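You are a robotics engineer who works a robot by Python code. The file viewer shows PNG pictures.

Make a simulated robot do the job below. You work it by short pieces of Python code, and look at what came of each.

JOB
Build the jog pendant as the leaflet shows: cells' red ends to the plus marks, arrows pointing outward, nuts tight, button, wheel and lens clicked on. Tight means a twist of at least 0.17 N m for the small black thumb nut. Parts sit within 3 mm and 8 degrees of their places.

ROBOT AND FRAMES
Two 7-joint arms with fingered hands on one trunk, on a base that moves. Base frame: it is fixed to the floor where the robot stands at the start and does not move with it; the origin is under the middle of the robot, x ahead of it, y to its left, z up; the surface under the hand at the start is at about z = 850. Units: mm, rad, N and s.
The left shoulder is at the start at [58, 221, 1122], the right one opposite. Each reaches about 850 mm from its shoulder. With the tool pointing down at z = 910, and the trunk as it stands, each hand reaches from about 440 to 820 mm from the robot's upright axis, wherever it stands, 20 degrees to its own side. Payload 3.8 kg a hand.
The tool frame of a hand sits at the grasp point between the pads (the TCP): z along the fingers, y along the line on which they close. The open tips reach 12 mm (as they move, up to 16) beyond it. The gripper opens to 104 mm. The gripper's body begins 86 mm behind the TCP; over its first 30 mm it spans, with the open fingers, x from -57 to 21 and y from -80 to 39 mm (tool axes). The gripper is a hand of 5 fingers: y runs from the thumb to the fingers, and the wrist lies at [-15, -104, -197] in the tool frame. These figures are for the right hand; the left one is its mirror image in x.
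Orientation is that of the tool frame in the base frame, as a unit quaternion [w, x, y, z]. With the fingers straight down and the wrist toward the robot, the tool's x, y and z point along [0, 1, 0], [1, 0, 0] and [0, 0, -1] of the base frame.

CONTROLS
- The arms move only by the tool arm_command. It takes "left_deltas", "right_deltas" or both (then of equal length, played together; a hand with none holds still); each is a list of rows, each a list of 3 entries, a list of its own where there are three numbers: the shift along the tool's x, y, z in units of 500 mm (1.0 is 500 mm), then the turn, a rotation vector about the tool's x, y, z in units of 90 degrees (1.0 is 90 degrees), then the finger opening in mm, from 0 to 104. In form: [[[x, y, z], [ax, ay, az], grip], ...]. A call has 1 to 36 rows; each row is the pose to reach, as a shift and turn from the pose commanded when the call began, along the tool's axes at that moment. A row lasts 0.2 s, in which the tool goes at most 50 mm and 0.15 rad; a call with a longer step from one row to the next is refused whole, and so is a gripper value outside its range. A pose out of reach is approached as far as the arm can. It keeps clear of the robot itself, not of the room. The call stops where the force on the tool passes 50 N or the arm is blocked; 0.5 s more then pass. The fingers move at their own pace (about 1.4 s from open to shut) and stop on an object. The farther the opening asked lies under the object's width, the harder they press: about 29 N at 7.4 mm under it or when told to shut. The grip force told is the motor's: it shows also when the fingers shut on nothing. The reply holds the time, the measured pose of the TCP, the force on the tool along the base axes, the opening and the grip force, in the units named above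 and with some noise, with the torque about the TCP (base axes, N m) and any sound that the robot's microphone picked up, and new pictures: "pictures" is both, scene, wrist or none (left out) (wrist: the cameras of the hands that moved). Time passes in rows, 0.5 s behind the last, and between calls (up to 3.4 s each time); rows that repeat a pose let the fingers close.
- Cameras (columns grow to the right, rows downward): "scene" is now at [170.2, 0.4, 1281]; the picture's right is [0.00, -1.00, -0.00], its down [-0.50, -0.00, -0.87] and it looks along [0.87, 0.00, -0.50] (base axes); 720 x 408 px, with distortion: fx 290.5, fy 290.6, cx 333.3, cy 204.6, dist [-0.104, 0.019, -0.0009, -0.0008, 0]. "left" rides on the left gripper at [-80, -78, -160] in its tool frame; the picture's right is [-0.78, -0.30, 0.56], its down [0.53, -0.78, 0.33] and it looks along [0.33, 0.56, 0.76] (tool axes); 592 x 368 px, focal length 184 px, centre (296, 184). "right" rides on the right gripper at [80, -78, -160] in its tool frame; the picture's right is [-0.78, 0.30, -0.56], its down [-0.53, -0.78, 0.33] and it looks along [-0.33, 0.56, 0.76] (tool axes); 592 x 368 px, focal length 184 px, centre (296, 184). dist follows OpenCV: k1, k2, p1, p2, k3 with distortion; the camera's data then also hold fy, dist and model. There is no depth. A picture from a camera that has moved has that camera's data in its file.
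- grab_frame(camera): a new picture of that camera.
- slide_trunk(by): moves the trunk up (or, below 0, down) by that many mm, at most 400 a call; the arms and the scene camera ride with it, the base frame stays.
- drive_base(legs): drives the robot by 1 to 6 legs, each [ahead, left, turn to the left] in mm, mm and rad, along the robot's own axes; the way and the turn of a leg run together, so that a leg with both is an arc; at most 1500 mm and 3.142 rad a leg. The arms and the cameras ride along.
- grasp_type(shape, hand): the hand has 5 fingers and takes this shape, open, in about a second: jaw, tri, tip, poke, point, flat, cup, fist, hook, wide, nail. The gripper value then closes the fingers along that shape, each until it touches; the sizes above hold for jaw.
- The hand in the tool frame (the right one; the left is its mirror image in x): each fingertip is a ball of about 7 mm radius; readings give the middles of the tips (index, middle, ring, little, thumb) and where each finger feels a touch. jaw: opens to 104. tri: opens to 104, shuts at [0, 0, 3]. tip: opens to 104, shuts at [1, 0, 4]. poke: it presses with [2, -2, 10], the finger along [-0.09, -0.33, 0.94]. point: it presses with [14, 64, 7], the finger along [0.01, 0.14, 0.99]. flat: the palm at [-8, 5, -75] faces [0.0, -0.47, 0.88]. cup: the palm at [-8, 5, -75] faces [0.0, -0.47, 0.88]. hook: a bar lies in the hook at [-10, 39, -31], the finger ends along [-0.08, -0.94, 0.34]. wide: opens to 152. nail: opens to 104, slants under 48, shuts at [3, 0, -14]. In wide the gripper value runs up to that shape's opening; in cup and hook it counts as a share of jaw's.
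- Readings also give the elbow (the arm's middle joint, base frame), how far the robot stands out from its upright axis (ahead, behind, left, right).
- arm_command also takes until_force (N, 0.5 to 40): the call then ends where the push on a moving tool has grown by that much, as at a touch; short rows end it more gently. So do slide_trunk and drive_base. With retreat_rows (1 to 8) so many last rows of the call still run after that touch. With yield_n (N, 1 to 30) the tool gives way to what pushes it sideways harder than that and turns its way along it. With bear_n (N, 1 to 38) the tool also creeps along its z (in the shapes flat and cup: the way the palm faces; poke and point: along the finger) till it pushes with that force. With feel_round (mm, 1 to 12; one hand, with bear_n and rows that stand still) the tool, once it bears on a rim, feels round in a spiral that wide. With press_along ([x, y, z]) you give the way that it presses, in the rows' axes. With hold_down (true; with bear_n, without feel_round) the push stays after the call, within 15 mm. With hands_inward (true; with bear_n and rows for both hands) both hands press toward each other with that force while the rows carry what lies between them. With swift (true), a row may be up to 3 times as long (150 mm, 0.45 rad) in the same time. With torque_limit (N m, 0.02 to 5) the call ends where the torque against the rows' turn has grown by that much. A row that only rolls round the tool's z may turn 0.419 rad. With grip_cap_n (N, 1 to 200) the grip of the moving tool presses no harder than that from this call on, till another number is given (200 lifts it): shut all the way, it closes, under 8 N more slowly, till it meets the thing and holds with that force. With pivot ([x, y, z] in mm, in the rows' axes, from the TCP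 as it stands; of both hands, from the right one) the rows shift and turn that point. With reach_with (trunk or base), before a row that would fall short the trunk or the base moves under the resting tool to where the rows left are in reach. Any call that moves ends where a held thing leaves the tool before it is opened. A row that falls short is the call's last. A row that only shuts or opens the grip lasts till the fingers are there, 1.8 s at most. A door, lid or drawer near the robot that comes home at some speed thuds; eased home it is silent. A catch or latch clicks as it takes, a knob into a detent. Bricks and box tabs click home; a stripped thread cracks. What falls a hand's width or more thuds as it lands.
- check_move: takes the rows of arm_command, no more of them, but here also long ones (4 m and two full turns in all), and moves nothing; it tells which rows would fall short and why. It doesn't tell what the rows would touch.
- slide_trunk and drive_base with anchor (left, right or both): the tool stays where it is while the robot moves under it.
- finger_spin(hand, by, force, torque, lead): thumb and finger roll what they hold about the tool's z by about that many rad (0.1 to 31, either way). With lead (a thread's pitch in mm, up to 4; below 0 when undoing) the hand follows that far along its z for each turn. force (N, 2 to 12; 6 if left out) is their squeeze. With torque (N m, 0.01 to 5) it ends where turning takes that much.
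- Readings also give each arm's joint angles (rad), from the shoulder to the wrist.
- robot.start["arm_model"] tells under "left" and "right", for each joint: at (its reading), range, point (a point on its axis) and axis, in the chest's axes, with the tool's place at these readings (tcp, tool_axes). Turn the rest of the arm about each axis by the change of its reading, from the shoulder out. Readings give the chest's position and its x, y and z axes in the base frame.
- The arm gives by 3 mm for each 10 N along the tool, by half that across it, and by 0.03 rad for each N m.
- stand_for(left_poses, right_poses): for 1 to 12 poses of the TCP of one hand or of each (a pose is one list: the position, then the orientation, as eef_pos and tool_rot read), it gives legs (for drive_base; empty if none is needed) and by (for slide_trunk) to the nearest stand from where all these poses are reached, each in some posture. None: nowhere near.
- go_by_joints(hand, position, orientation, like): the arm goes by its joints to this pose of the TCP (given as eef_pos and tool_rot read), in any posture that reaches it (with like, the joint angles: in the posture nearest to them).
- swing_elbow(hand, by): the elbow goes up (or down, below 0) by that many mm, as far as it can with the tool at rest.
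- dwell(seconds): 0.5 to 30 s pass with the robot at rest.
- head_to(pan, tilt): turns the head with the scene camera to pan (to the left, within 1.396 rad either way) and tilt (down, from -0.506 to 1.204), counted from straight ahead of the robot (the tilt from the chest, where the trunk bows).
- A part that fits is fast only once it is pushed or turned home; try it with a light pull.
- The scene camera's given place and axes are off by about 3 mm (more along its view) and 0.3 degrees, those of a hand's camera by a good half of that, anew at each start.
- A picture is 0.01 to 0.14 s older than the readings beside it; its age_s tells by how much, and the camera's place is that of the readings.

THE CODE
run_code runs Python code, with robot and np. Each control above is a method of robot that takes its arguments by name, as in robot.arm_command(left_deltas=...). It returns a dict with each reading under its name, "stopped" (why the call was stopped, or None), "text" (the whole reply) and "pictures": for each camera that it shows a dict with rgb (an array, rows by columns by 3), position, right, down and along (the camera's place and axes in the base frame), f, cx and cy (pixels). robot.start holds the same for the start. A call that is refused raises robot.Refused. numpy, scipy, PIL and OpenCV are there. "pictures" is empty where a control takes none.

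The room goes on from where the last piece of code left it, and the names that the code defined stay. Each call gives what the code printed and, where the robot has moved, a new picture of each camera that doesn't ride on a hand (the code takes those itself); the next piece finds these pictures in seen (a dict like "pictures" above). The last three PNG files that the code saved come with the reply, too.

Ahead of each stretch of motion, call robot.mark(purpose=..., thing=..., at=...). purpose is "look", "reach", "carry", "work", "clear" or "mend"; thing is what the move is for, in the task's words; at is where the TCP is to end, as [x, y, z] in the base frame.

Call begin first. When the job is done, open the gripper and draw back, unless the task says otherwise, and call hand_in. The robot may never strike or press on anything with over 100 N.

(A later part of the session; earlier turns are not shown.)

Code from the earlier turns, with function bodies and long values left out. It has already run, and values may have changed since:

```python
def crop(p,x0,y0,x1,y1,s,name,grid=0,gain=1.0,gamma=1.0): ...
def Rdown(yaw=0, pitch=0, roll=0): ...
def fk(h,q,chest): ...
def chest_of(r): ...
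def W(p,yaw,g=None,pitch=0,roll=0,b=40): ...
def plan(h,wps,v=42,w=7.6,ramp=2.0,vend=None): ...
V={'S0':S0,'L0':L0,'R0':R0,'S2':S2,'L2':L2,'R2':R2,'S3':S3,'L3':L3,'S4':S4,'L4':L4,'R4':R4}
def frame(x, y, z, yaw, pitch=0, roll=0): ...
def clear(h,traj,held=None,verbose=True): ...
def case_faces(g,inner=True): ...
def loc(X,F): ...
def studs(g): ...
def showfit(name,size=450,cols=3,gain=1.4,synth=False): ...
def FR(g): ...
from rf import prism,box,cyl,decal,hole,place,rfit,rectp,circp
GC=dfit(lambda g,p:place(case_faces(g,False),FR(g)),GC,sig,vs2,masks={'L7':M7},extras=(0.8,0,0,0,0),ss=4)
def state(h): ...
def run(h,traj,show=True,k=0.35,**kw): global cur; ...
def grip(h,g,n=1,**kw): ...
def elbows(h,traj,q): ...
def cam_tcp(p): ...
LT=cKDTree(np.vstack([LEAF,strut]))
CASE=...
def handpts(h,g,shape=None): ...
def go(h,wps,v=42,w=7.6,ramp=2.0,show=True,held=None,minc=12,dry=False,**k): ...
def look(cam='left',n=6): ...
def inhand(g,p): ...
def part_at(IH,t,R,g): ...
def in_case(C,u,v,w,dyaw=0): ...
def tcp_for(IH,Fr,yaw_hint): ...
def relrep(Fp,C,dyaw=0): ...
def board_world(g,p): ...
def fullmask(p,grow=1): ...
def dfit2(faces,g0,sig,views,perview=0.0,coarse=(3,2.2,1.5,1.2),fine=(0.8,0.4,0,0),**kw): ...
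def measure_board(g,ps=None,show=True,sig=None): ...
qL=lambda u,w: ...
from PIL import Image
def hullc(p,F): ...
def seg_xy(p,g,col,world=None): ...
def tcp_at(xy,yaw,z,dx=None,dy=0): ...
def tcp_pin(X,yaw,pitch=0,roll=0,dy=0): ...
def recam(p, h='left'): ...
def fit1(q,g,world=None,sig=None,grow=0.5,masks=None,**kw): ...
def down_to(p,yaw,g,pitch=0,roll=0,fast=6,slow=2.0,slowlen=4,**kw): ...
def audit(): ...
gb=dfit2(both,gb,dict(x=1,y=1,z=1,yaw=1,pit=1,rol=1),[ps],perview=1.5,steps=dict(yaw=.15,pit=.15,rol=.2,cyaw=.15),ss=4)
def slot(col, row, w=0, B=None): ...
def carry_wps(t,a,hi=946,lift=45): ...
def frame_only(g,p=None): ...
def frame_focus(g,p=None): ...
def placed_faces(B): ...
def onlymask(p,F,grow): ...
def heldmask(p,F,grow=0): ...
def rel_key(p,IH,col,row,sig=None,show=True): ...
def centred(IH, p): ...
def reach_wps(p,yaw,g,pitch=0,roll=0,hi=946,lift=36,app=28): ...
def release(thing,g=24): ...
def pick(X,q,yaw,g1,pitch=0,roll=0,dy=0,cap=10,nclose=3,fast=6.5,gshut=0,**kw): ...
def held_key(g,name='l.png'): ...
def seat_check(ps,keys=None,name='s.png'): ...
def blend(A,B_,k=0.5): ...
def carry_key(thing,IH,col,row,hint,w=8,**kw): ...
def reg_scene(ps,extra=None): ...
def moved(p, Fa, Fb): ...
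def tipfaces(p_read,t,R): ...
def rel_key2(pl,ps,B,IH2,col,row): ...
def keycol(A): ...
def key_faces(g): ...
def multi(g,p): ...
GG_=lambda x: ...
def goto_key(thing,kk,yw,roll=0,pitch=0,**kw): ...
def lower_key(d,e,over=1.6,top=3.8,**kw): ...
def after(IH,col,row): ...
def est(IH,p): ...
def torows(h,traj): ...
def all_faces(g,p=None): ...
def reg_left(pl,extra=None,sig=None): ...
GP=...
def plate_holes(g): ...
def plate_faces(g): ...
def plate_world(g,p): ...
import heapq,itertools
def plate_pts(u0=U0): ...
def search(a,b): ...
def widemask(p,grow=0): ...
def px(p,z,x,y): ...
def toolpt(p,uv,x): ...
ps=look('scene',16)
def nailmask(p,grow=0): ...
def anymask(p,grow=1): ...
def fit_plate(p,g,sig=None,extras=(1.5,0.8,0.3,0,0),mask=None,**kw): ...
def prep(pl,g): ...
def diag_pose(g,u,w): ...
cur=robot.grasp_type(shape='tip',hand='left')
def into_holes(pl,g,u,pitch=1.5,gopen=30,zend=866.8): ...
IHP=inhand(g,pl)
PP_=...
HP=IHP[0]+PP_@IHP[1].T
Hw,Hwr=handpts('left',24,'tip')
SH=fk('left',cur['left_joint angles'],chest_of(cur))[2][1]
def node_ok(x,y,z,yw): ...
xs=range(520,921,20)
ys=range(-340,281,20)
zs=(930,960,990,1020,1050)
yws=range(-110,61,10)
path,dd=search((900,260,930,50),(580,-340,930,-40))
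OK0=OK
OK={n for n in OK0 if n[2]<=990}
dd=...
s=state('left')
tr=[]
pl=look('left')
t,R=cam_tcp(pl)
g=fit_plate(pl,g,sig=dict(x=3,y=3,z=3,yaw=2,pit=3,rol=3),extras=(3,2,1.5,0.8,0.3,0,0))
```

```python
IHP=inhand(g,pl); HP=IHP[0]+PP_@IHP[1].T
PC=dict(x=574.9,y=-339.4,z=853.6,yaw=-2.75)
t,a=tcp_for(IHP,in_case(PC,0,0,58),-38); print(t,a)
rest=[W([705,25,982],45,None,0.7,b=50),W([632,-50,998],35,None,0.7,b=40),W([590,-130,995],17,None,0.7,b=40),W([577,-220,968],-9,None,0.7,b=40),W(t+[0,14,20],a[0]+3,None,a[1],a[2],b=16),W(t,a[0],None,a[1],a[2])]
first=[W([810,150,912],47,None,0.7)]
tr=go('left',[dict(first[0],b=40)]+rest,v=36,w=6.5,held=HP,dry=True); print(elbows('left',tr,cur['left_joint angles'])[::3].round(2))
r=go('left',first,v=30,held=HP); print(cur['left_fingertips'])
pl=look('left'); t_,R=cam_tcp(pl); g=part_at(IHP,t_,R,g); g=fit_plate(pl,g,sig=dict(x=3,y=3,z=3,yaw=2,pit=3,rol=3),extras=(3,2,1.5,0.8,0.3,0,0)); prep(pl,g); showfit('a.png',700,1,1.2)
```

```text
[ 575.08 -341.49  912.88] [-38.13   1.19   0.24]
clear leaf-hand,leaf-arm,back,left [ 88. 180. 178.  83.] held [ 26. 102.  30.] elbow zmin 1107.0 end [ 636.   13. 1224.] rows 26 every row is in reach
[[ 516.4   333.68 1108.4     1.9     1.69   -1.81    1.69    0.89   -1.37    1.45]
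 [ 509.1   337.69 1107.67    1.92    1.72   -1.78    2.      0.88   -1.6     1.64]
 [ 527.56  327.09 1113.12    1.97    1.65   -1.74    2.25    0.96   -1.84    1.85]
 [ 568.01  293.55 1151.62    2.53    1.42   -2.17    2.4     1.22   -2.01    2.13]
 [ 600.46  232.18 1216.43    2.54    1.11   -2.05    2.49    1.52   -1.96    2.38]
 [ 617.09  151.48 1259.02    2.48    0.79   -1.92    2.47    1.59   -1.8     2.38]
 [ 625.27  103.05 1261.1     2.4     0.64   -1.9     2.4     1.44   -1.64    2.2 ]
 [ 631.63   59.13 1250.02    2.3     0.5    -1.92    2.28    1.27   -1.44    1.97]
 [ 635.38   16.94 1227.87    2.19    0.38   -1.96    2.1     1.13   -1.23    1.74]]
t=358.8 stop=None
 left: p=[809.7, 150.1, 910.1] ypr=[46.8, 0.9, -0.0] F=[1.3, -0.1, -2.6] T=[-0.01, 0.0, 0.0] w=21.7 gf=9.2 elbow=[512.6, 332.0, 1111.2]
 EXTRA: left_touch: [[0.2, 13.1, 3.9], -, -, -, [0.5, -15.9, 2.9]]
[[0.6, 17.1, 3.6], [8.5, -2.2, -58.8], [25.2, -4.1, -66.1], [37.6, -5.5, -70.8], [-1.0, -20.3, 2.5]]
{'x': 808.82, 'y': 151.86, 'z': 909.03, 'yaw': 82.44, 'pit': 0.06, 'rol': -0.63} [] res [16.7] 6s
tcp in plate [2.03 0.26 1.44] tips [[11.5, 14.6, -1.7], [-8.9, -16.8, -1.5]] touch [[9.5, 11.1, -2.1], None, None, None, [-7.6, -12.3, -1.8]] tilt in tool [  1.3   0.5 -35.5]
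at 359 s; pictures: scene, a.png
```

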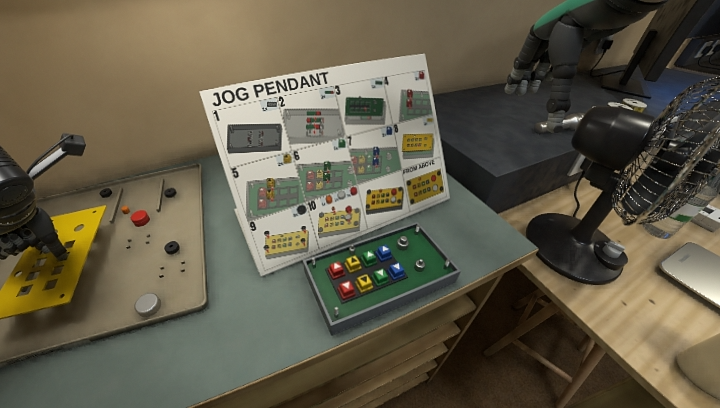

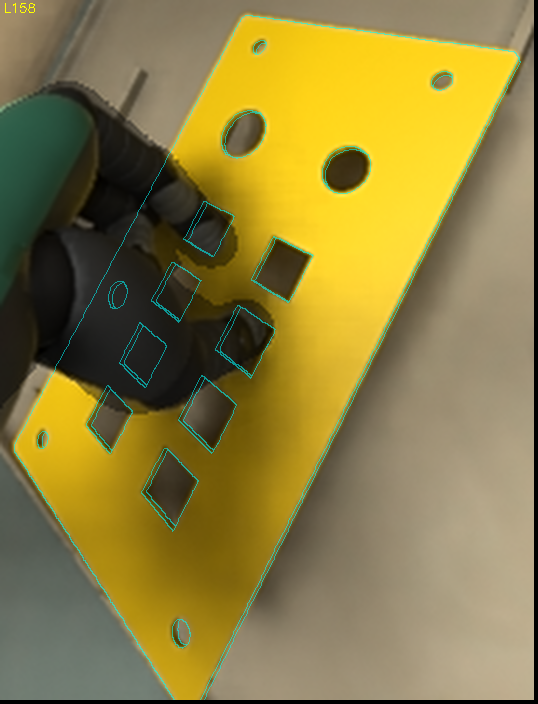

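```python
IHP=inhand(g,pl); HP=IHP[0]+PP_@IHP[1].T
t,a=tcp_for(IHP,in_case(PC,0,0,57),-38); print(t,a)
rest=[W([705,30,985],40,None,1.2,b=50),W([628,-50,1005],30,None,1.2,b=40),W([588,-130,998],13,None,1.2,b=40),W([577,-220,968],-11,None,1.2,b=40),W(t+[0,14,20],a[0]+3,None,a[1],a[2],b=16),W(t,a[0],None,a[1],a[2])]
tr=go('left',rest,v=38,w=6.8,held=HP,dry=True); E=elbows('left',tr,cur['left_joint angles']); print(E[:,3:].min(0).round(2),E[:,3:].max(0).round(2))
o=clear('left',tr,HP,verbose=False); assert o[:,6].min()>22
r=go('left',rest,v=38,w=6.8,held=HP); print(cur['left_fingertips'])
pl=look('left'); ps=look('scene')
t_,R=cam_tcp(pl); g=part_at(IHP,t_,R,g); g=fit_plate(pl,g,sig=dict(x=3,y=3,z=3,yaw=2,pit=3,rol=3),extras=(3,2,1.5,0.8,0.3,0,0)); prep(pl,g)
Image.fromarray(crop(pl,200,40,480,368,3,None,gain=1.2)).save('l.png')
Image.fromarray(crop(ps,290,200,480,345,6,None,gain=1.4)).save('s.png')
```

```text
[ 575.07 -341.44  912.04] [-38.27   1.37   0.34]
clear leaf-hand,leaf-arm,back,left [ 88. 188. 267.  86.] held [ 26. 191.  58.] elbow zmin 1112.0 end [ 639.   14. 1216.] rows 20 left hand would fall short: row 9 (row 9: joint 4, 6 at its end (1 is at the shoulder); short by 38.0 mm and 0.087 rad; another posture of the arm reaches the last pose; with reach_with the robot looks for a place from which the rows are in reach)
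[ 1.87  0.38 -2.14  2.09  0.91 -2.01  1.72] [ 2.55  1.7  -1.63  2.51  1.57 -1.23  2.34]
Traceback (most recent call last):
  File "code215", line 6, in <module>
    r=go('left',rest,v=38,w=6.8,held=HP); print(cur['left_fingertips'])
  File "code69", line 17, in go
    if 'every row is in reach' not in c_: raise RuntimeError(c_)
                                          ^^^^^^^^^^^^^^^^^^^^^^
RuntimeError: left hand would fall short: row 9 (row 9: joint 4, 6 at its end (1 is at the shoulder); short by 38.0 mm and 0.087 rad; another posture of the arm reaches the last pose; with reach_with the robot looks for a place from which the rows are in reach)
at 359 s; pictures: scene
```

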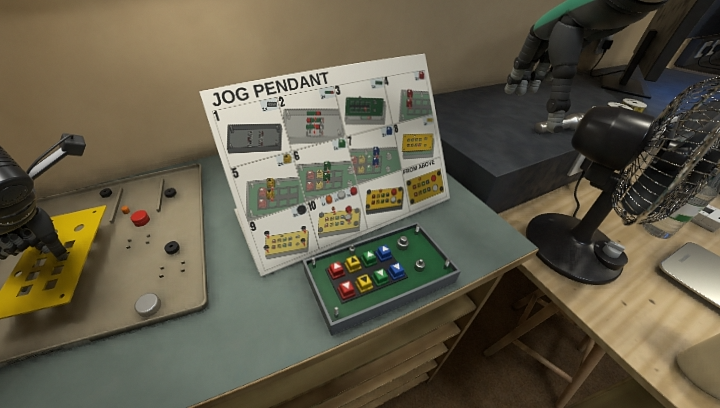

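```python
def mk(x_): return [W(x_[0:3],x_[3],None,1.2,b=50),W(x_[4:7],x_[7],None,1.2,b=40),W(x_[8:11],x_[11],None,1.2,b=40),W([577,-220,972],-10,None,1.2,b=40),W(t+[0,14,20],a[0]+3,None,a[1],a[2],b=16),W(t,a[0],None,a[1],a[2])]
def score(x_):
    tr=plan('left',mk(x_),20,3.6); m1=1e9;m2=1e9;m3=1e9
    for t_ in tr:
        R=Rdown(*t_[3:6]); wr=t_[:3]+R@[15,-104,-197]; m1=min(m1,np.linalg.norm(wr-SH)); m2=min(m2,LT.query(t_[:3]+HP@R.T)[0].min())
        m3=min(m3,np.degrees(np.arctan2(wr[1]-SH[1],wr[0]-SH[0]))+100-t_[3])
    return min((m1-256)*1.0,(m2-14)*1.0,m3*2+6)-0.06*(tr[:,2].max()-990)-0.25*len(tr),m1,m2,m3,tr[:,2].max()
rng=np.random.default_rng(0); xb=np.array([705,25,990,45,632,-50,1010,35,590,-130,1005,17.]); sb=score(xb); print(sb)
for it in range(500):
    xn=xb+rng.normal(size=12)*np.tile([8,8,8,3],3)*(rng.random(12)<0.4); sn=score(xn)
    if sn[0]>sb[0]: xb,sb=xn,sn
print(xb.round(0),sb)
tr=go('left',mk(xb),v=38,w=6.8,held=HP,dry=True); E=elbows('left',tr,cur['left_joint angles']); print(E[:,3:].min(0).round(2),E[:,3:].max(0).round(2),E[:,2].max())
```

```text
(np.float64(-8.582263400373659), np.float64(257.76422878296404), np.float64(27.488672689987652), np.float64(17.955714707039963), np.float64(1008.274869722295))
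[ 704.   13.  979.   56.  644.  -40. 1064.   40.  579. -165. 1041.   15.] (np.float64(17.639202958291264), np.float64(287.65942830666336), np.float64(45.5111757928237), np.float64(15.236427756083529), np.float64(1058.6995472422072))
clear leaf-hand,leaf-arm,back,left [ 74. 160. 267.  88.] held [ 46. 191.  58.] elbow zmin 1112.0 end [ 624.    7. 1247.] rows 22 every row is in reach
[ 1.87  0.32 -2.31  2.09  0.91 -2.01  1.77] [ 2.76  1.69 -1.67  2.38  1.78 -1.13  2.4 ] 1306.5951399521446
at 359 s; pictures: scene
```

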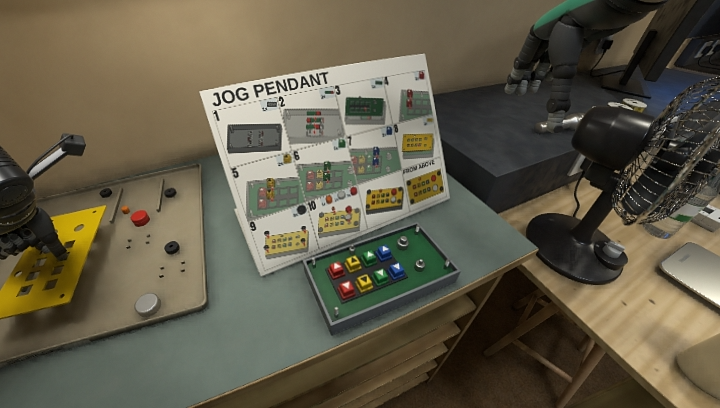

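```python
xb=np.array([708,18,985,46,642,-50,1034,32,586,-150,1020,11.]); print(score(xb))
tr=go('left',mk(xb),v=38,w=6.8,held=HP,dry=True); E=elbows('left',tr,cur['left_joint angles']); print(E[:,3:].min(0).round(2),E[:,3:].max(0).round(2),E[:,2].max())
assert score(xb)[1]>266 and score(xb)[2]>26
r=go('left',mk(xb),v=38,w=6.8,held=HP); print(cur['left_fingertips'])
pl=look('left'); ps=look('scene')
t_,R=cam_tcp(pl); g=part_at(IHP,t_,R,g); g=fit_plate(pl,g,sig=dict(x=3,y=3,z=3,yaw=2,pit=3,rol=3),extras=(3,2,1.5,0.8,0.3,0,0)); prep(pl,g)
Image.fromarray(crop(pl,200,40,480,368,3,None,gain=1.2)).save('l.png')
Image.fromarray(crop(ps,290,200,480,345,6,None,gain=1.4)).save('s.png')
```

```text
(np.float64(-0.706312283230643), np.float64(266.95235383935284), np.float64(32.64717727130024), np.float64(22.50593212011099), np.float64(1030.1444353763914))
clear leaf-hand,leaf-arm,back,left [ 88. 174. 267.  87.] held [ 32. 191.  58.] elbow zmin 1112.0 end [ 628.    9. 1240.] rows 20 every row is in reach
[ 1.87  0.34 -2.26  2.09  0.91 -2.01  1.76] [ 2.68  1.69 -1.64  2.45  1.66 -1.15  2.28] 1287.4205123000281
t=363.6 stop=None
 left: p=[574.6, -341.8, 910.4] ypr=[-38.3, 1.3, 0.5] F=[-0.2, -0.6, -1.4] T=[0.0, 0.02, 0.0] w=21.4 gf=9.4 elbow=[633.9, 12.9, 1226.4]
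 EXTRA: left_touch: [[0.3, 13.6, 4.0], -, -, -, [-0.8, -15.1, 3.4]]
[[0.6, 17.1, 3.6], [8.5, -2.2, -58.8], [25.2, -4.1, -66.1], [37.6, -5.5, -70.8], [-1.0, -20.3, 2.5]]
{'x': 576.18, 'y': -339.03, 'z': 909.74, 'yaw': -3.2, 'pit': 0.38, 'rol': 0.41} [] res [30.1] 7s
tcp in plate [1.98 0.5  1.39] tips [[11.4, 14.9, -1.9], [-8.9, -16.6, -1.5]] touch [[9.6, 11.9, -2.3], None, None, None, [-6.0, -12.2, -2.3]] tilt in tool [  1.    0.6 -35.1]
at 364 s; pictures: scene, l.png, s.png
```

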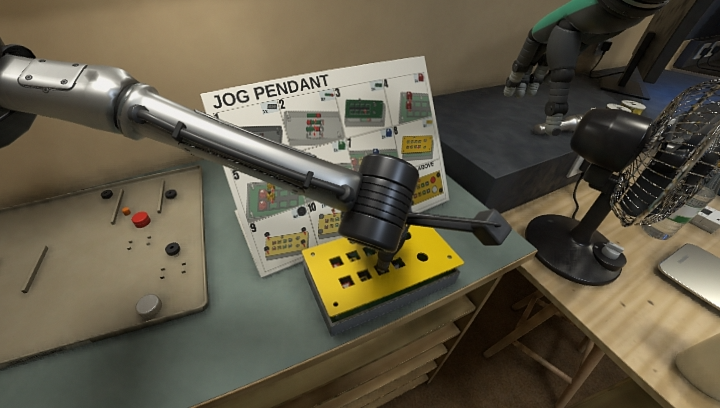

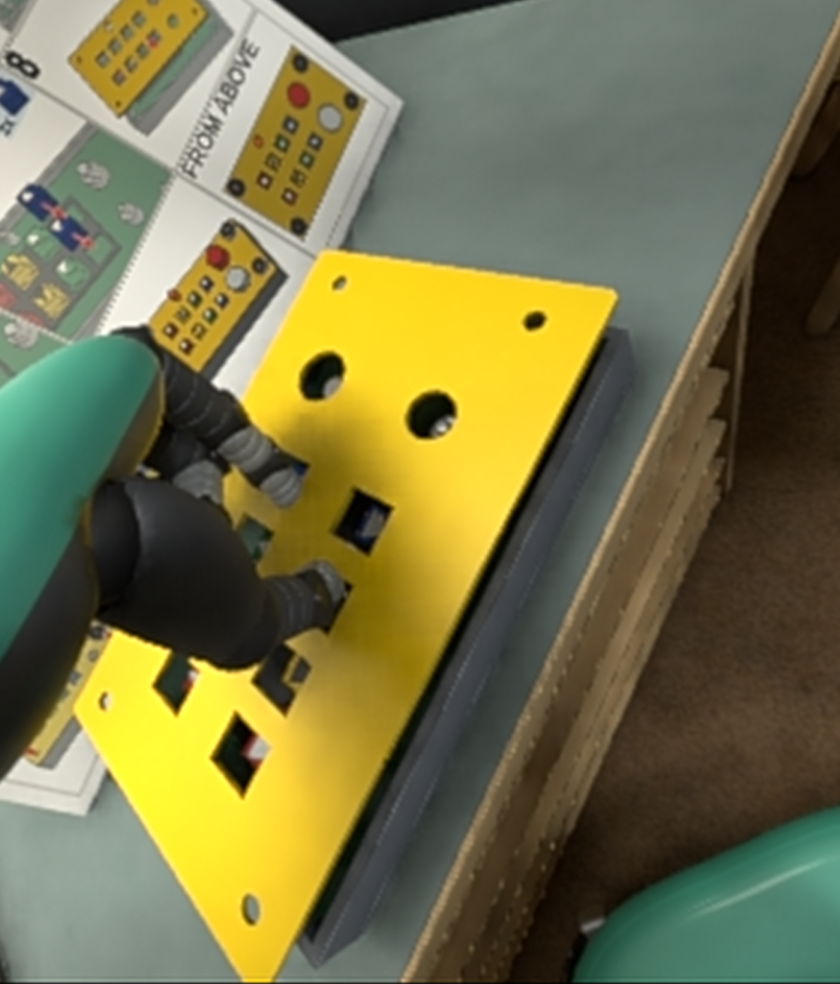

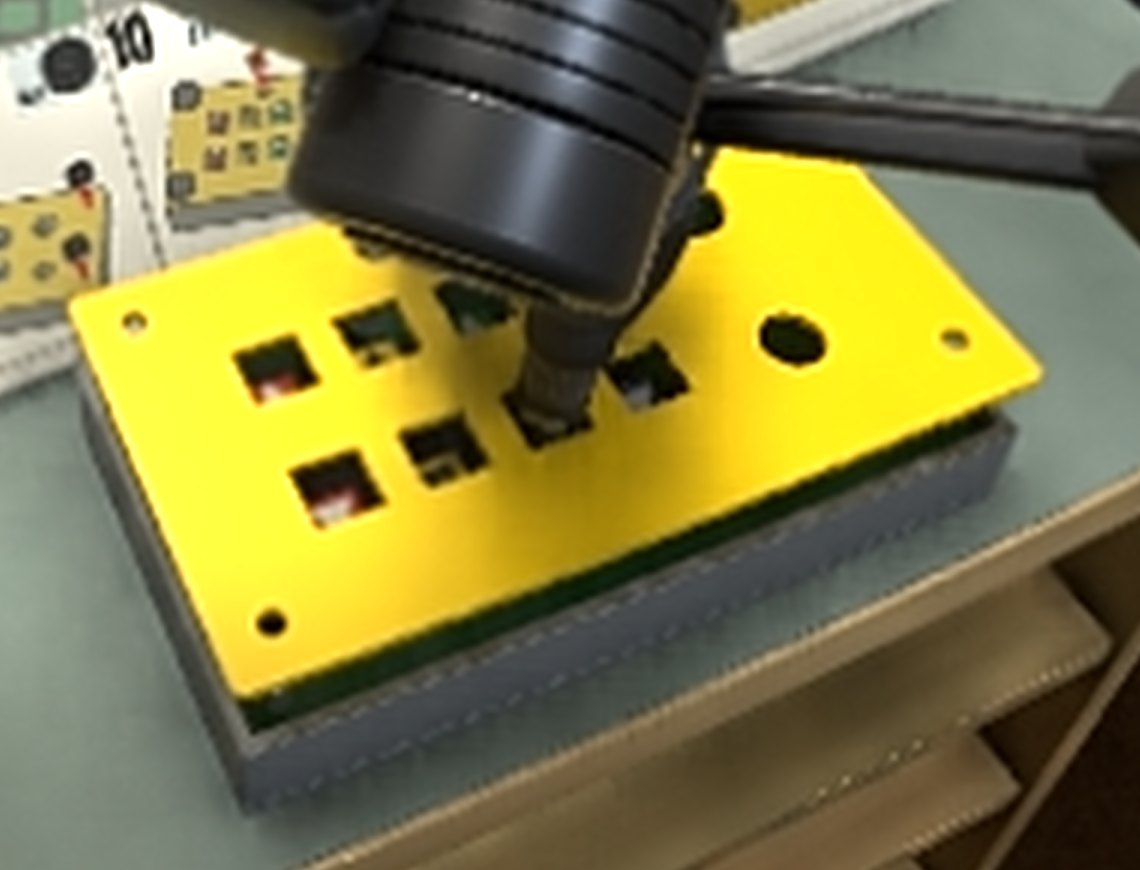

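```python
import inspect
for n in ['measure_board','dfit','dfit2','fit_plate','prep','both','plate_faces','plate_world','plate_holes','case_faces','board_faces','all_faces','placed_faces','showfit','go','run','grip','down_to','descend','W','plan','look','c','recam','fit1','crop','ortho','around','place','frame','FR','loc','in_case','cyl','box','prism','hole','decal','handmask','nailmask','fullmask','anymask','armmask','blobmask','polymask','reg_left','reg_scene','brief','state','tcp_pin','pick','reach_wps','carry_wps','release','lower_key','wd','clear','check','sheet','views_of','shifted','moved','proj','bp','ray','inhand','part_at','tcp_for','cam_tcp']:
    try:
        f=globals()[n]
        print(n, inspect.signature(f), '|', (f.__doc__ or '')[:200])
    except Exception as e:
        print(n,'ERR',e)
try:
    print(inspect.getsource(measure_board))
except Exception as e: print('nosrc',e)
print(gb); print(g); print(GP)
from PIL import Image
Image.fromarray(pl['rgb']).resize((1184,736),Image.LANCZOS).save('/tmp/a.png')
Image.fromarray(ps['rgb']).resize((1440,816),Image.LANCZOS).save('/tmp/b.png')
```

```text
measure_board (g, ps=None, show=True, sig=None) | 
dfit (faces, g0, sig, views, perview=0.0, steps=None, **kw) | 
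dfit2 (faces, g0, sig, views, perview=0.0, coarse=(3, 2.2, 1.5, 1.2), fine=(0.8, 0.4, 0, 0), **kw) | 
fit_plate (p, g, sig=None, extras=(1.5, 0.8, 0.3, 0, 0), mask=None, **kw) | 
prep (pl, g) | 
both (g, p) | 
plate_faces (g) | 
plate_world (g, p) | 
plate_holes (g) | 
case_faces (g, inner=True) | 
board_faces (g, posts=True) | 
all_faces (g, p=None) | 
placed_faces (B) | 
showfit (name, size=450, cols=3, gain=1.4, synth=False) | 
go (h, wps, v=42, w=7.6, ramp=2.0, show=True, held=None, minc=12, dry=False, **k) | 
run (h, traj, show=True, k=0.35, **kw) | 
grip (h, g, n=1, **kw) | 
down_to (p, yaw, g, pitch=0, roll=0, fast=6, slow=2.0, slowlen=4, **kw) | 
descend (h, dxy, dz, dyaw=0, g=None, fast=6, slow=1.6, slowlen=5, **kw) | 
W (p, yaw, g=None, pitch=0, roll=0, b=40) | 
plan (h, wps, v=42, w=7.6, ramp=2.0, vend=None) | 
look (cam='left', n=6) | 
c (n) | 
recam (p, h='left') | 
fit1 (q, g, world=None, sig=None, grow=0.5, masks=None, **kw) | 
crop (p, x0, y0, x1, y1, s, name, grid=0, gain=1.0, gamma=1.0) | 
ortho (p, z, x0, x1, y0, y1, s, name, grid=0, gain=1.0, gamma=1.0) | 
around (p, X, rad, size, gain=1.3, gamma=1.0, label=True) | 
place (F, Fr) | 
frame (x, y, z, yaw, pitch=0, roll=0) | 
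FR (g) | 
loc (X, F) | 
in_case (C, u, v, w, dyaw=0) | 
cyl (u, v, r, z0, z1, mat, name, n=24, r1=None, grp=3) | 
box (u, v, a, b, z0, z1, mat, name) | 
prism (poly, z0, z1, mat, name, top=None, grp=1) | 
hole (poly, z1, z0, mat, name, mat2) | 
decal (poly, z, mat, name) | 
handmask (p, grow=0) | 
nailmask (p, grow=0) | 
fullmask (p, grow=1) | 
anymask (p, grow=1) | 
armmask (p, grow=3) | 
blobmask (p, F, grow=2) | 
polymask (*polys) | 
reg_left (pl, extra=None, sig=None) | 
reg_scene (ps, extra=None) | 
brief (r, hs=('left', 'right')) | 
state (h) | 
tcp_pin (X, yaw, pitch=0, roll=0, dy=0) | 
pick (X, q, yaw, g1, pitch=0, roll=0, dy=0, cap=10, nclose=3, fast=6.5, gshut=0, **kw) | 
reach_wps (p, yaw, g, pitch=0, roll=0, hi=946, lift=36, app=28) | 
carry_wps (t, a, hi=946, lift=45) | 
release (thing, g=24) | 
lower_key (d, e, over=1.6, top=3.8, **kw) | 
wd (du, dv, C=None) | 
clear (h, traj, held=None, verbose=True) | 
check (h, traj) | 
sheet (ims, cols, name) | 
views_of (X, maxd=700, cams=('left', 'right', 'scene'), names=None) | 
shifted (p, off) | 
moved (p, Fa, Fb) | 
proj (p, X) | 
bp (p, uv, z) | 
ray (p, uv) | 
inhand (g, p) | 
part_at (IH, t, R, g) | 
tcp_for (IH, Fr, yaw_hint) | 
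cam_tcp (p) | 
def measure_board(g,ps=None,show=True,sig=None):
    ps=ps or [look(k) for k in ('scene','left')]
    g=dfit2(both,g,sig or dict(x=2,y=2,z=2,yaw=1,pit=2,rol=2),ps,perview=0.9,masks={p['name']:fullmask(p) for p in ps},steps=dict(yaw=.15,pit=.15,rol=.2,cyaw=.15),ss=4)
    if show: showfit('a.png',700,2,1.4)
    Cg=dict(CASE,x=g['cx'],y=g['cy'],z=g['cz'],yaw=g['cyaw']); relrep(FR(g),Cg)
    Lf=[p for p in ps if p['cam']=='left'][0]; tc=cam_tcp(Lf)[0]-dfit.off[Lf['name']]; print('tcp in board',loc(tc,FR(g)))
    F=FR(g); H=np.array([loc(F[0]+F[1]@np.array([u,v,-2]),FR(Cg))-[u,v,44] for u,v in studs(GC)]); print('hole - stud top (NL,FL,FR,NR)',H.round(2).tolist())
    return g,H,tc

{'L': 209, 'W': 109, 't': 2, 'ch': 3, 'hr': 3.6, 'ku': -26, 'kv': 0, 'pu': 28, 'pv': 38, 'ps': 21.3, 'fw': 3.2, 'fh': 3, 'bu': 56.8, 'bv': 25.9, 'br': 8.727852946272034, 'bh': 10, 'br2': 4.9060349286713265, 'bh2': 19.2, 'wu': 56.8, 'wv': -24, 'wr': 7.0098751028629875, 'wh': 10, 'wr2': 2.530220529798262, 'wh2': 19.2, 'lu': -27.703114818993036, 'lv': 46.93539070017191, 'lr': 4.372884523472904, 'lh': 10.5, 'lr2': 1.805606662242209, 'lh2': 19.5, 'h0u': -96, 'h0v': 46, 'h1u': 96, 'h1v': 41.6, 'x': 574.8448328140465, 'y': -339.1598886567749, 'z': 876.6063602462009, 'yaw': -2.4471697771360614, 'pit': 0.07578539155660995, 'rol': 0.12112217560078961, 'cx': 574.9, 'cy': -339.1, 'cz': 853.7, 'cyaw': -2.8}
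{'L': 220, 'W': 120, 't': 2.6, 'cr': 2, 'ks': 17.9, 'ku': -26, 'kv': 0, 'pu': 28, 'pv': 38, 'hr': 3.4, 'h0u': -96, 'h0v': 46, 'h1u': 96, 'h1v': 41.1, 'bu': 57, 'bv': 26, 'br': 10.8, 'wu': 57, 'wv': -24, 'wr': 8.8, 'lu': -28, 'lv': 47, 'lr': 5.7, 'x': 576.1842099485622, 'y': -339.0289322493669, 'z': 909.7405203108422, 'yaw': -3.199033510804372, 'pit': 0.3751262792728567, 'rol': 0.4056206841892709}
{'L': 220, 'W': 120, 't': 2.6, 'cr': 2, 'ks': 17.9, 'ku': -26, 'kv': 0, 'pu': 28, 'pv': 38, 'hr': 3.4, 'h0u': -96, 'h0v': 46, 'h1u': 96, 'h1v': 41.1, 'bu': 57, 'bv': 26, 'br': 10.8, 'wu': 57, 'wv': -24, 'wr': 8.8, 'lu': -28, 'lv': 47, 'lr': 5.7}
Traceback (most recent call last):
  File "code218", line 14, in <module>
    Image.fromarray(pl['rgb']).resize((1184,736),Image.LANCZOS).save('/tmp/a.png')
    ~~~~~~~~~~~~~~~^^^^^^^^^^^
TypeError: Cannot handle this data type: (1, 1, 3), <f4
at 364 s; pictures: none, as the robot has not moved
```

```python
Image.fromarray(np.clip(pl['rgb'],0,255).astype(np.uint8)).resize((1184,736),Image.LANCZOS).save('/tmp/a.png')
Image.fromarray(np.clip(ps['rgb'],0,255).astype(np.uint8)).resize((1440,816),Image.LANCZOS).save('/tmp/b.png')
```

```text
at 364 s; pictures: a.png, b.png
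```

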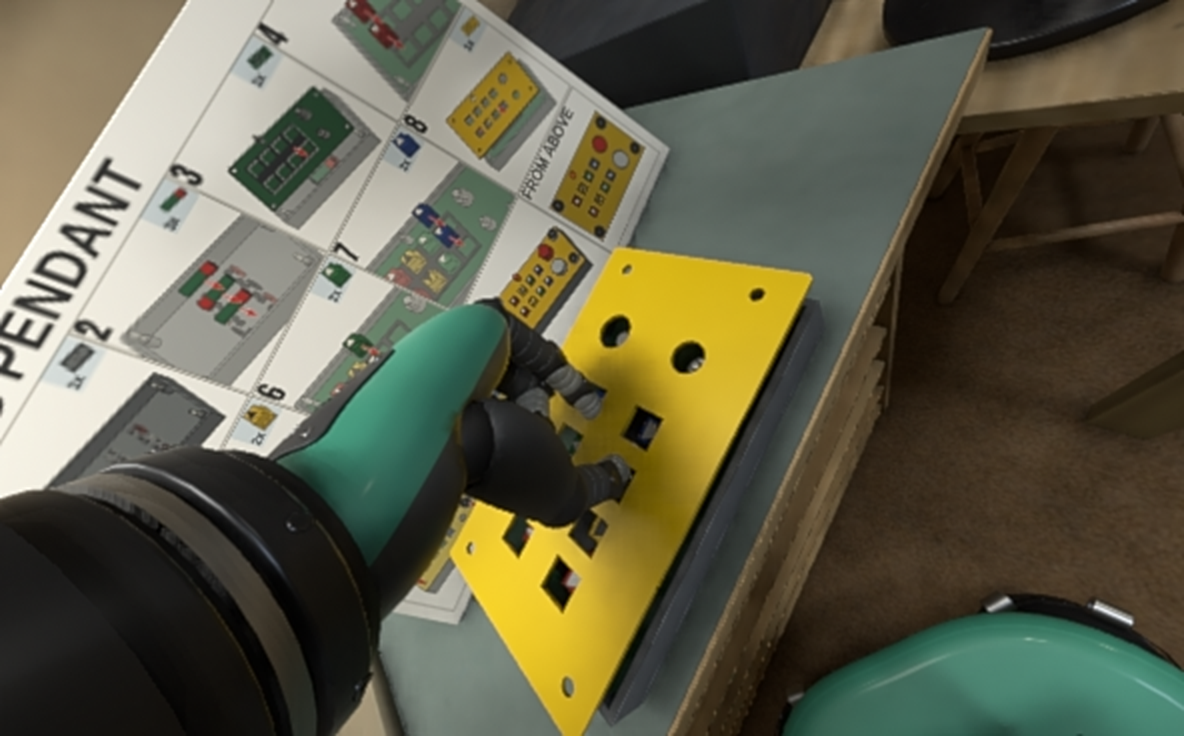

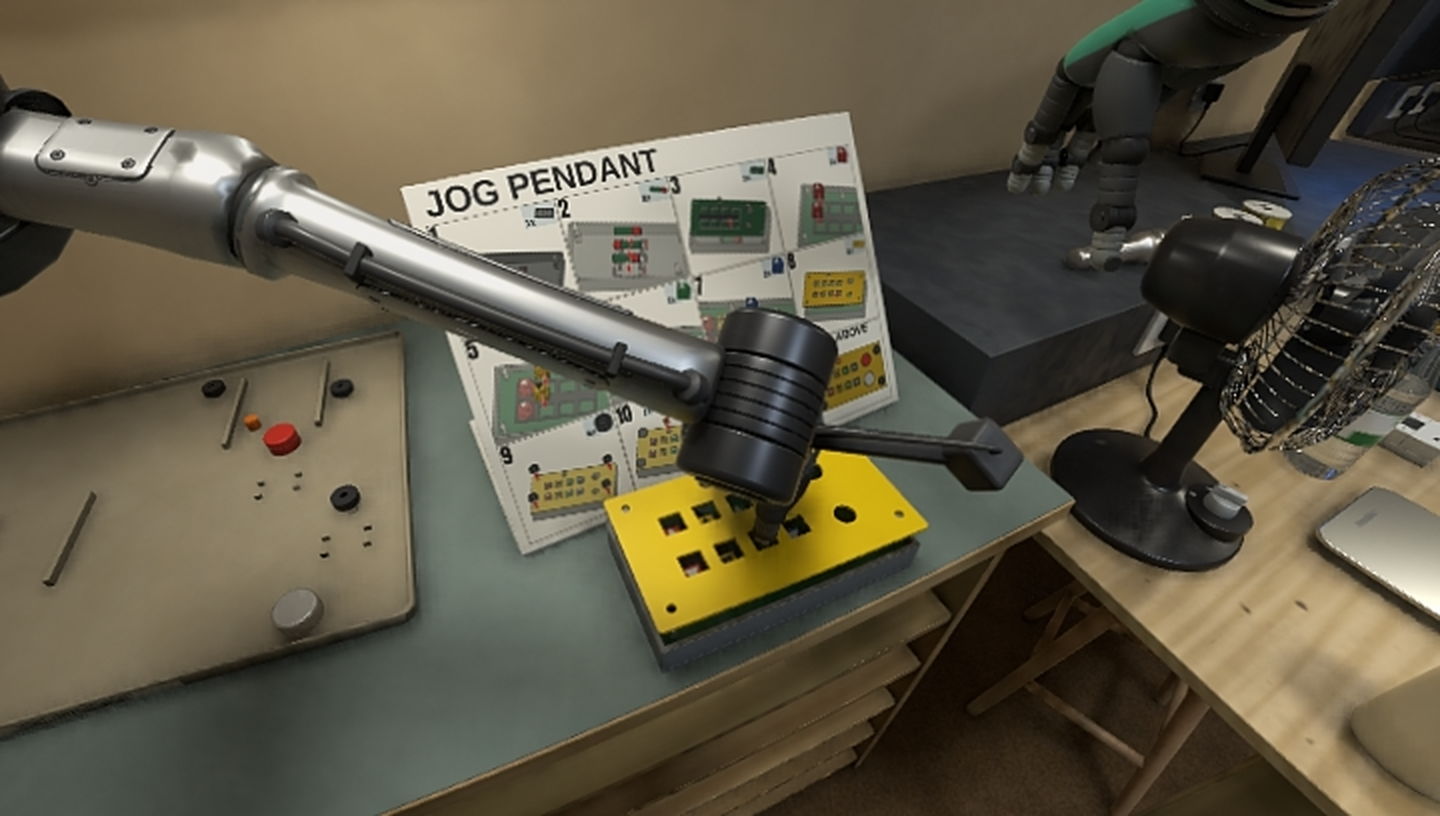

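```python
def pc_world(g,p):
    B=dict(gb,x=g['cx']+(gb['x']-gb['cx']),y=g['cy']+(gb['y']-gb['cy']),z=g['cz']+22.9,yaw=g['cyaw']+0.35)
    return place(case_faces(GC,False),frame(g['cx'],g['cy'],g['cz'],g['cyaw']))+board_world(B,p)+placed_faces(B)+plate_world(g,p)
def measure_plate(g,views,sig=None,show=True):
    g=dfit2(pc_world,g,sig or dict(x=2,y=2,z=2,yaw=1,pit=1.5,rol=1.5),views,perview=1.2,masks={p['name']:fullmask(p) for p in views},steps=dict(yaw=.15,pit=.15,rol=.2,cyaw=.15),ss=4,coarse=(2.2,1.5,1.2))
    if show: showfit('a.png',750,2,1.4)
    Cg=dict(CASE,x=g['cx'],y=g['cy'],z=g['cz'],yaw=g['cyaw']); relrep(FR(g),Cg)
    F=FR(g); H=np.array([loc(F[0]+F[1]@np.array([u,v,-2.6]),FR(Cg))-[u,v,44] for u,v in studs(GC)]); print('hole - stud top (NL,FL,FR,NR)',H.round(2).tolist())
    return g,H
print(pl['name'],ps['name'])
gp0=dict(g,cx=574.9,cy=-339.1,cz=853.7,cyaw=-2.8)
gp1,H=measure_plate(gp0,[ps,pl])
```

```text
L159 S160
{'x': 575.11, 'y': -339.39, 'z': 909.53, 'yaw': -3.2, 'pit': 0.46, 'rol': 0.08} [ 1.26 -0.45 -0.24  1.13 -0.15  0.25] res [14.2, 18.3] 33s
offs {'S160': [0.7, -0.21, -0.01], 'L159': [1.22, 0.28, 0.01]}
part in case frame uvw [ 0.28  0.22 55.83] ypr [-0.4  0.5  0.1]
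hole - stud top (NL,FL,FR,NR) [[-0.05, 0.9, 9.93], [0.59, 0.9, 10.06], [0.55, -0.45, 8.52], [-0.03, -0.45, 8.4]]
at 364 s; pictures: a.png
```

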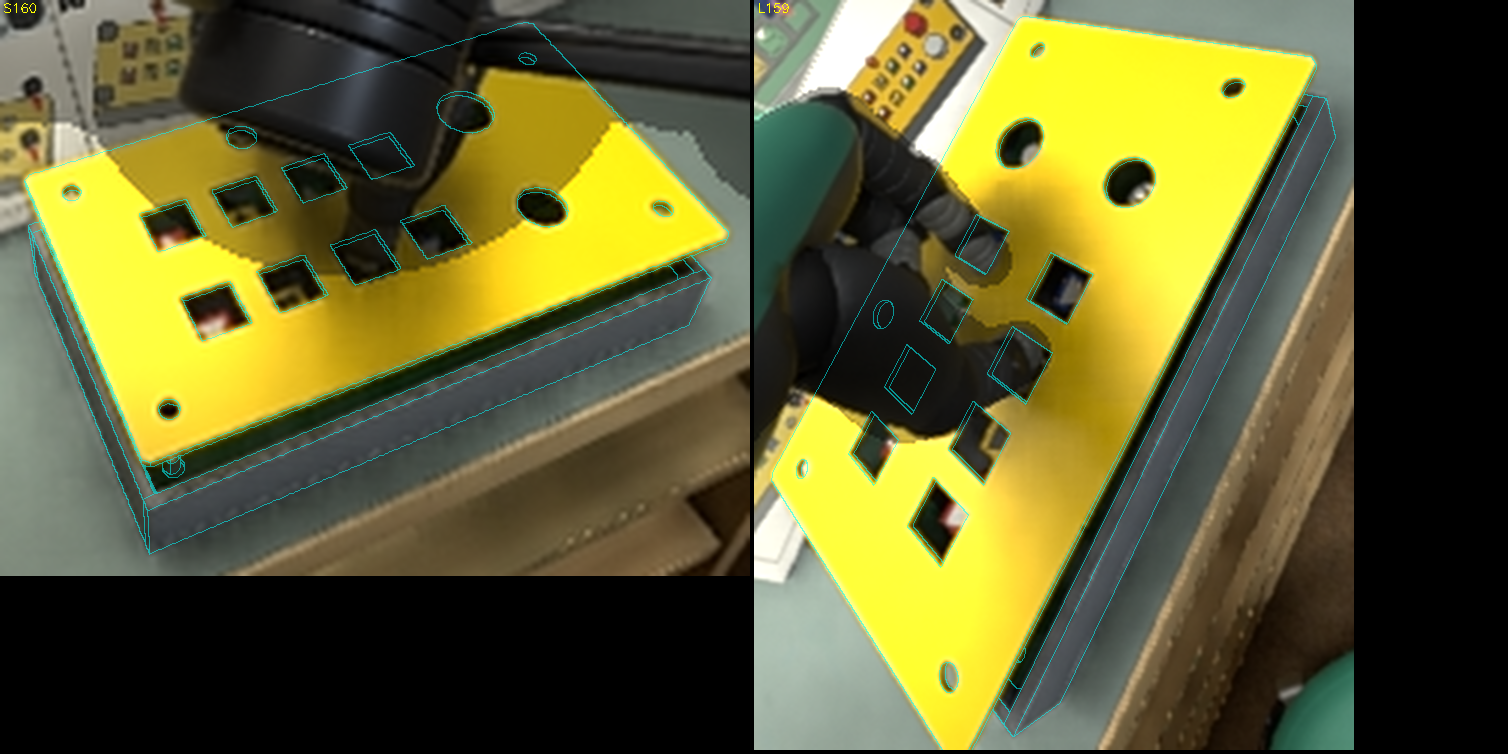

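```python
pl=look('left',8); ps=look('scene',8)
gp2,H=measure_plate(gp1,[ps,pl],sig=dict(x=2,y=2,z=2,yaw=1,pit=1.5,rol=1.5,cyaw=0.6))
for p in (pl,ps):
    print('---',p['name'])
    gq,Hq=measure_plate(gp2,[p],sig=dict(x=2,y=2,z=0.5,yaw=1,pit=0.5,rol=0.5,cyaw=0.6),show=False)
prep(pl,gp2)
```

```text
{'x': 574.91, 'y': -339.18, 'z': 909.32, 'yaw': -3.18, 'pit': 0.5, 'rol': 0.3, 'cyaw': -2.78} [ 1.34 -0.33 -0.15  1.55 -0.18 -0.04] res [14.3, 19.4] 35s
offs {'S162': [0.36, -0.09, 0.79], 'L161': [1.16, 0.06, 0.21]}
part in case frame uvw [ 0.08  0.01 55.62] ypr [-0.4  0.5  0.3]
hole - stud top (NL,FL,FR,NR) [[-0.26, 0.69, 9.62], [0.38, 0.69, 10.1], [0.34, -0.64, 8.39], [-0.24, -0.64, 7.96]]
--- L161
{'x': 574.87, 'y': -339.05, 'z': 909.14, 'yaw': -3.14, 'pit': 0.51, 'rol': 0.34, 'cyaw': -2.83} [1.84 0.3  0.17] res [20.6] 21s
offs {'L161': [1.06, -0.06, 0.38]}
part in case frame uvw [-0.05 -0.04 55.44] ypr [-0.3  0.5  0.3]
hole - stud top (NL,FL,FR,NR) [[-0.32, 0.5, 9.42], [0.19, 0.5, 9.96], [0.15, -0.54, 8.24], [-0.3, -0.54, 7.75]]
--- S162
{'x': 575.19, 'y': -339.25, 'z': 909.08, 'yaw': -3.23, 'pit': 0.38, 'rol': 0.58, 'cyaw': -2.81} [ 1.2  -0.47  0.2 ] res [14.5] 12s
offs {'S162': [0.2, -0.11, 0.75]}
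part in case frame uvw [ 0.13  0.3  55.38] ypr [-0.4  0.4  0.6]
hole - stud top (NL,FL,FR,NR) [[-0.22, 1.03, 8.95], [0.46, 1.02, 9.87], [0.42, -0.38, 8.56], [-0.19, -0.37, 7.72]]
tcp in plate [1.75 1.77 1.81] tips [[11.2, 16.2, -1.4], [-9.1, -15.3, -1.2]] touch [[9.4, 13.1, -1.9], None, None, None, [-6.2, -11.0, -1.9]] tilt in tool [  1.1   0.8 -35.2]
at 364 s; pictures: a.png
```

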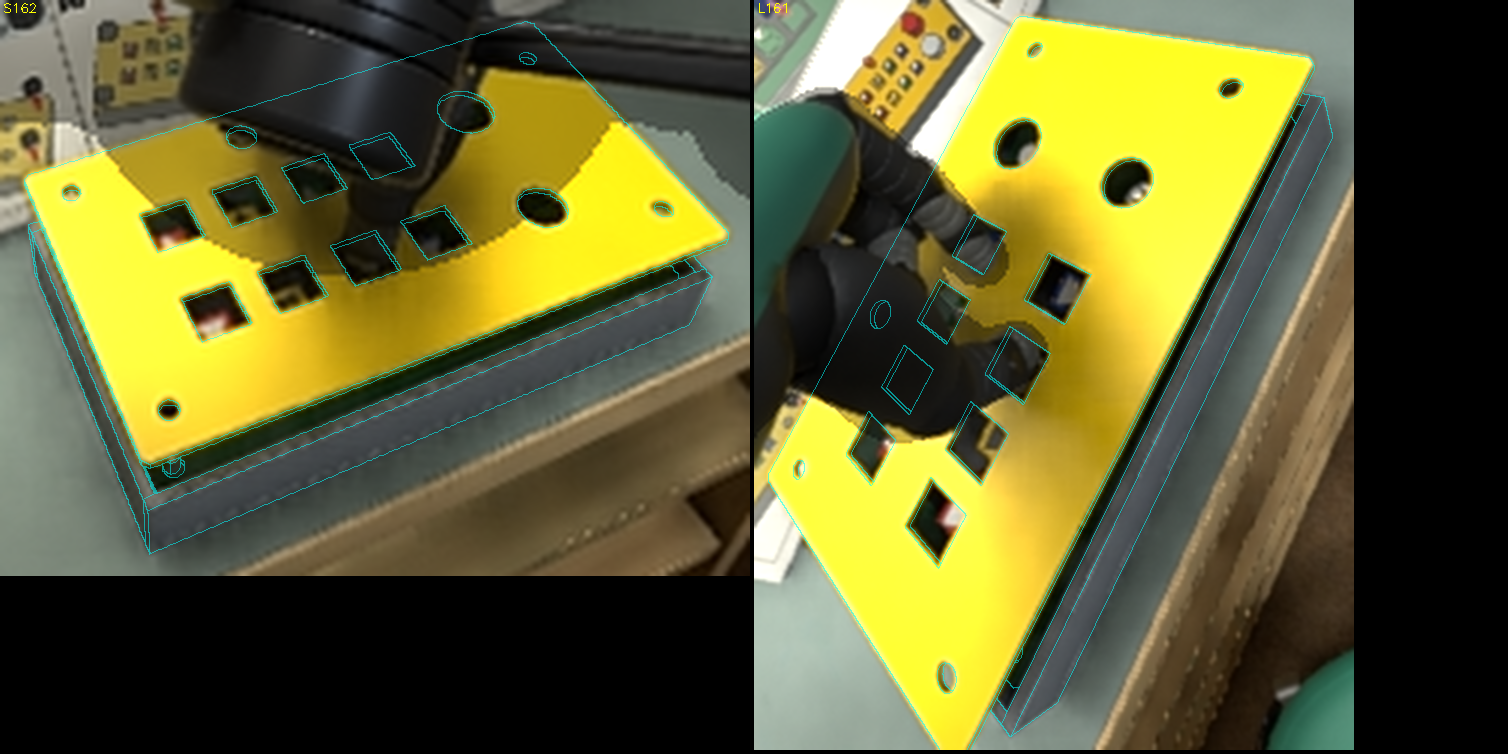

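```python
print(cur['left_fingertips'],cur['left_grip_width'],cur['left_grip_force'],cur['left_force'])
last=None
for n,p in V.items():
    rd=p.get('read')
    if not rd or rd.get('left_shape')!='tip' or n[0]!='L': continue
    T_=np.array(rd['left_fingertips']); 
    key=rd['time_s']
    if key==last: continue
    last=key
    print(n,rd['time_s'],'w',rd['left_grip_width'],'gf',rd['left_grip_force'],'mid',((T_[0]+T_[4])/2).round(1),'dz',round(T_[0,2]-T_[4,2],1))
```

```text
[[0.6, 17.1, 3.6], [8.5, -2.2, -58.8], [25.2, -4.1, -66.1], [37.6, -5.5, -70.8], [-1.0, -20.3, 2.5]] 21.4 9.4 [-0.2, -0.6, -1.4]
L18 54.6 w 95.4 gf 0.0 mid [ 0.  -1.4  2.8] dz 0.6
L19 63.7 w 70.0 gf 0.0 mid [0.6 0.1 3.4] dz 1.7
L20 71.9 w 93.2 gf 0.1 mid [-1.6  0.5  5.4] dz -0.6
L22 83.1 w 93.1 gf 0.0 mid [0.7 1.5 5.2] dz -0.8
L23 93.1 w 93.3 gf 0.0 mid [-0.6  1.   5. ] dz -0.1
L24 98.4 w 93.3 gf 0.1 mid [-1.2  0.7  5.2] dz -0.9
L25 101.9 w 28.5 gf 0.0 mid [-1.4 -1.9  1.4] dz 1.6
L27 104.5 w 25.5 gf 0.1 mid [-0.2 -0.9  3.6] dz 1.4
L29 106.3 w 25.5 gf 0.0 mid [-0.2 -0.9  3.6] dz 1.4
L30 108.6 w 9.9 gf 8.1 mid [-1.   0.1  3.7] dz 1.4
L31 114.5 w 9.0 gf 8.3 mid [-1.   0.1  3.7] dz 1.4
L33 116.3 w 10.2 gf 8.1 mid [-0.7 -0.1  3.1] dz 2.7
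L34 117.7 w 9.9 gf 7.4 mid [-0.3 -1.8  3.6] dz 0.1
L35 120.1 w 26.5 gf 0.0 mid [ 0.3 -0.3  3.8] dz 1.3
L37 125.4 w 26.5 gf 0.0 mid [ 0.3 -0.3  3.8] dz 1.3
L38 127.1 w 26.5 gf 0.1 mid [ 0.3 -0.3  3.8] dz 1.3
L39 128.3 w 12.9 gf 7.9 mid [-1.   0.6  3.2] dz 2.1
L40 131.7 w 11.0 gf 8.4 mid [-0.6  0.7  3.7] dz 0.4
L41 133.7 w 10.9 gf 8.1 mid [-0.6 -0.5  3.4] dz -0.1
L42 136.1 w 26.6 gf 0.2 mid [-0.2 -0.4  3.2] dz 0.7
L43 140.2 w 26.7 gf 0.1 mid [-0.2 -0.4  3.2] dz 0.7
L44 142.4 w 27.2 gf 0.0 mid [-0.2 -0.4  3.2] dz 0.7
L45 143.3 w 10.1 gf 2.7 mid [-0.7 -0.   3.8] dz 1.9
L46 149.1 w 10.1 gf 7.4 mid [-0.9 -0.9  4.1] dz 1.8
L47 150.6 w 10.0 gf 7.7 mid [-0.9 -0.9  4.1] dz 1.8
L48 154.2 w 25.9 gf 0.0 mid [0.3 0.  3.2] dz 0.6
L49 158.1 w 25.9 gf 0.0 mid [0.3 0.  3.2] dz 0.6
L51 159.7 w 25.9 gf 0.1 mid [0.3 0.  3.2] dz 0.6
L52 161.7 w 10.4 gf 18.2 mid [-0.7 -2.   2.8] dz 2.2
L53 163.5 w 9.9 gf 18.1 mid [-0.7 -2.   2.8] dz 2.2
L55 170.2 w 7.4 gf 16.8 mid [-4.4 -0.9  0.8] dz 1.7
L58 171.3 w 27.6 gf 0.1 mid [-0.1 -1.   3.6] dz 1.1
L59 173.0 w 27.8 gf 0.1 mid [-0.2 -0.6  3.8] dz 0.5
L61 176.3 w 12.2 gf 16.0 mid [-1.  -0.1  3.2] dz 1.6
L63 177.0 w 11.9 gf 16.3 mid [-1.7  0.   3.8] dz 0.4
L67 177.8 w 11.9 gf 15.9 mid [-1.7  0.   3.8] dz 0.4
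L69 179.1 w 11.9 gf 15.7 mid [-1.7  0.   3.8] dz 0.4
L71 180.8 w 11.9 gf 15.9 mid [-1.7  0.   3.8] dz 0.4
L73 182.9 w 12.1 gf 16.3 mid [-1.2  0.2  3.2] dz -0.7
L74 189.9 w 28.8 gf 0.0 mid [ 0.4 -0.4  3.6] dz 1.8
L76 191.3 w 23.2 gf 0.1 mid [0.1 0.8 3.5] dz 0.2
L78 192.9 w 16.8 gf 9.6 mid [-0.5  0.   2.4] dz 0.3
L79 197.6 w 16.2 gf 10.2 mid [-0.5  0.   2.4] dz 0.3
L81 199.5 w 16.2 gf 10.0 mid [-0.5  0.   2.4] dz 0.3
L82 205.9 w 29.8 gf 0.1 mid [ 0.8 -0.5  3.5] dz 1.0
L84 208.8 w 9.4 gf 9.8 mid [ 0.  -1.   3.2] dz 1.2
L85 214.1 w 9.4 gf 10.3 mid [ 0.  -1.   3.2] dz 1.2
L87 216.3 w 9.6 gf 9.8 mid [-1.  -0.8  3. ] dz 1.5
L89 222.0 w 25.8 gf 0.1 mid [ 0.4 -0.5  3.2] dz 0.9
L91 224.8 w 9.2 gf 9.6 mid [-0.4 -1.8  3.1] dz 0.2
L92 229.4 w 9.1 gf 10.0 mid [-0.4 -1.8  3.1] dz 0.2
L94 230.9 w 9.1 gf 9.3 mid [-0.4 -1.8  3.1] dz 0.2
L95 236.4 w 28.9 gf 0.0 mid [-0.2  0.   3.6] dz 0.7
L97 239.2 w 11.0 gf 3.8 mid [-0.1  1.2  3.5] dz 3.6
L98 240.6 w 11.8 gf 4.2 mid [-0.6  0.3  3.8] dz 0.8
L99 242.0 w 11.6 gf 4.5 mid [-1.   0.9  3.3] dz 2.4
L100 243.5 w 20.2 gf 0.1 mid [ 0.3 -0.2  3.8] dz 0.3
L101 245.9 w 11.8 gf 9.7 mid [-0.5 -1.3  3.4] dz 0.2
L102 250.0 w 11.8 gf 10.2 mid [-0.5 -1.3  3.4] dz 0.2
L104 251.9 w 11.7 gf 9.3 mid [-0.8 -1.4  3.6] dz 0.5
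L105 256.9 w 30.0 gf 0.3 mid [ 0.1 -0.5  2.9] dz 0.8
L107 259.6 w 14.2 gf 10.0 mid [-1.2 -2.   3.1] dz 0.8
L108 264.0 w 13.8 gf 9.8 mid [-0.3 -1.6  2.7] dz 2.2
L110 265.7 w 13.9 gf 10.3 mid [-0.4 -1.   3.1] dz 2.2
L113 266.8 w 12.6 gf 9.3 mid [-0.5 -1.6  3.7] dz 1.0
L114 272.9 w 27.5 gf 0.1 mid [-0.2 -0.5  3.4] dz 1.6
L116 275.6 w 12.6 gf 10.0 mid [0.4 1.4 3.4] dz 1.4
L117 279.7 w 12.5 gf 9.7 mid [-0.1  0.6  3.4] dz 1.4
L119 281.6 w 12.5 gf 9.6 mid [-0.1  0.6  3.4] dz 1.4
L120 286.6 w 27.2 gf 0.0 mid [ 0.2 -0.9  3.4] dz -0.3
L122 289.7 w 11.5 gf 9.8 mid [-0.5 -0.9  3.9] dz 0.8
L123 293.3 w 11.1 gf 9.9 mid [-0.5 -0.9  3.9] dz 0.8
L125 295.3 w 11.1 gf 9.7 mid [-0.5 -0.9  3.9] dz 0.8
L127 302.7 w 24.5 gf 0.0 mid [-0.1 -1.2  3.6] dz 2.2
L129 305.7 w 8.1 gf 10.0 mid [-0.2 -2.8  3.8] dz 1.6
L130 310.3 w 8.1 gf 10.1 mid [-0.4 -2.2  3.9] dz 1.8
L132 311.9 w 7.4 gf 9.5 mid [-1.6 -0.8  4.3] dz 2.6
L134 313.2 w 7.4 gf 10.2 mid [-1.6 -0.8  4.3] dz 2.6
L151 342.7 w 30.4 gf 0.0 mid [-0.8  0.1  3.2] dz 1.9
L152 344.9 w 28.1 gf 0.0 mid [ 0.4 -0.4  4.4] dz 1.3
L153 346.4 w 22.1 gf 7.9 mid [ 0.1 -2.6  3.6] dz 0.2
L154 348.9 w 22.1 gf 8.6 mid [-1.  -2.2  3.7] dz 0.8
L155 352.2 w 31.1 gf 0.1 mid [0.7 0.  3.4] dz 1.3
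L156 355.0 w 24.0 gf 9.3 mid [ 0.1 -3.   2.8] dz 0.5
L157 356.8 w 21.8 gf 8.5 mid [-0.2 -1.6  3. ] dz 1.1
L158 358.8 w 21.7 gf 9.2 mid [-0.2 -1.6  3. ] dz 1.1
L159 363.6 w 21.4 gf 9.4 mid [-0.2 -1.6  3. ] dz 1.1
at 364 s; pictures: none, as the robot has not moved
```

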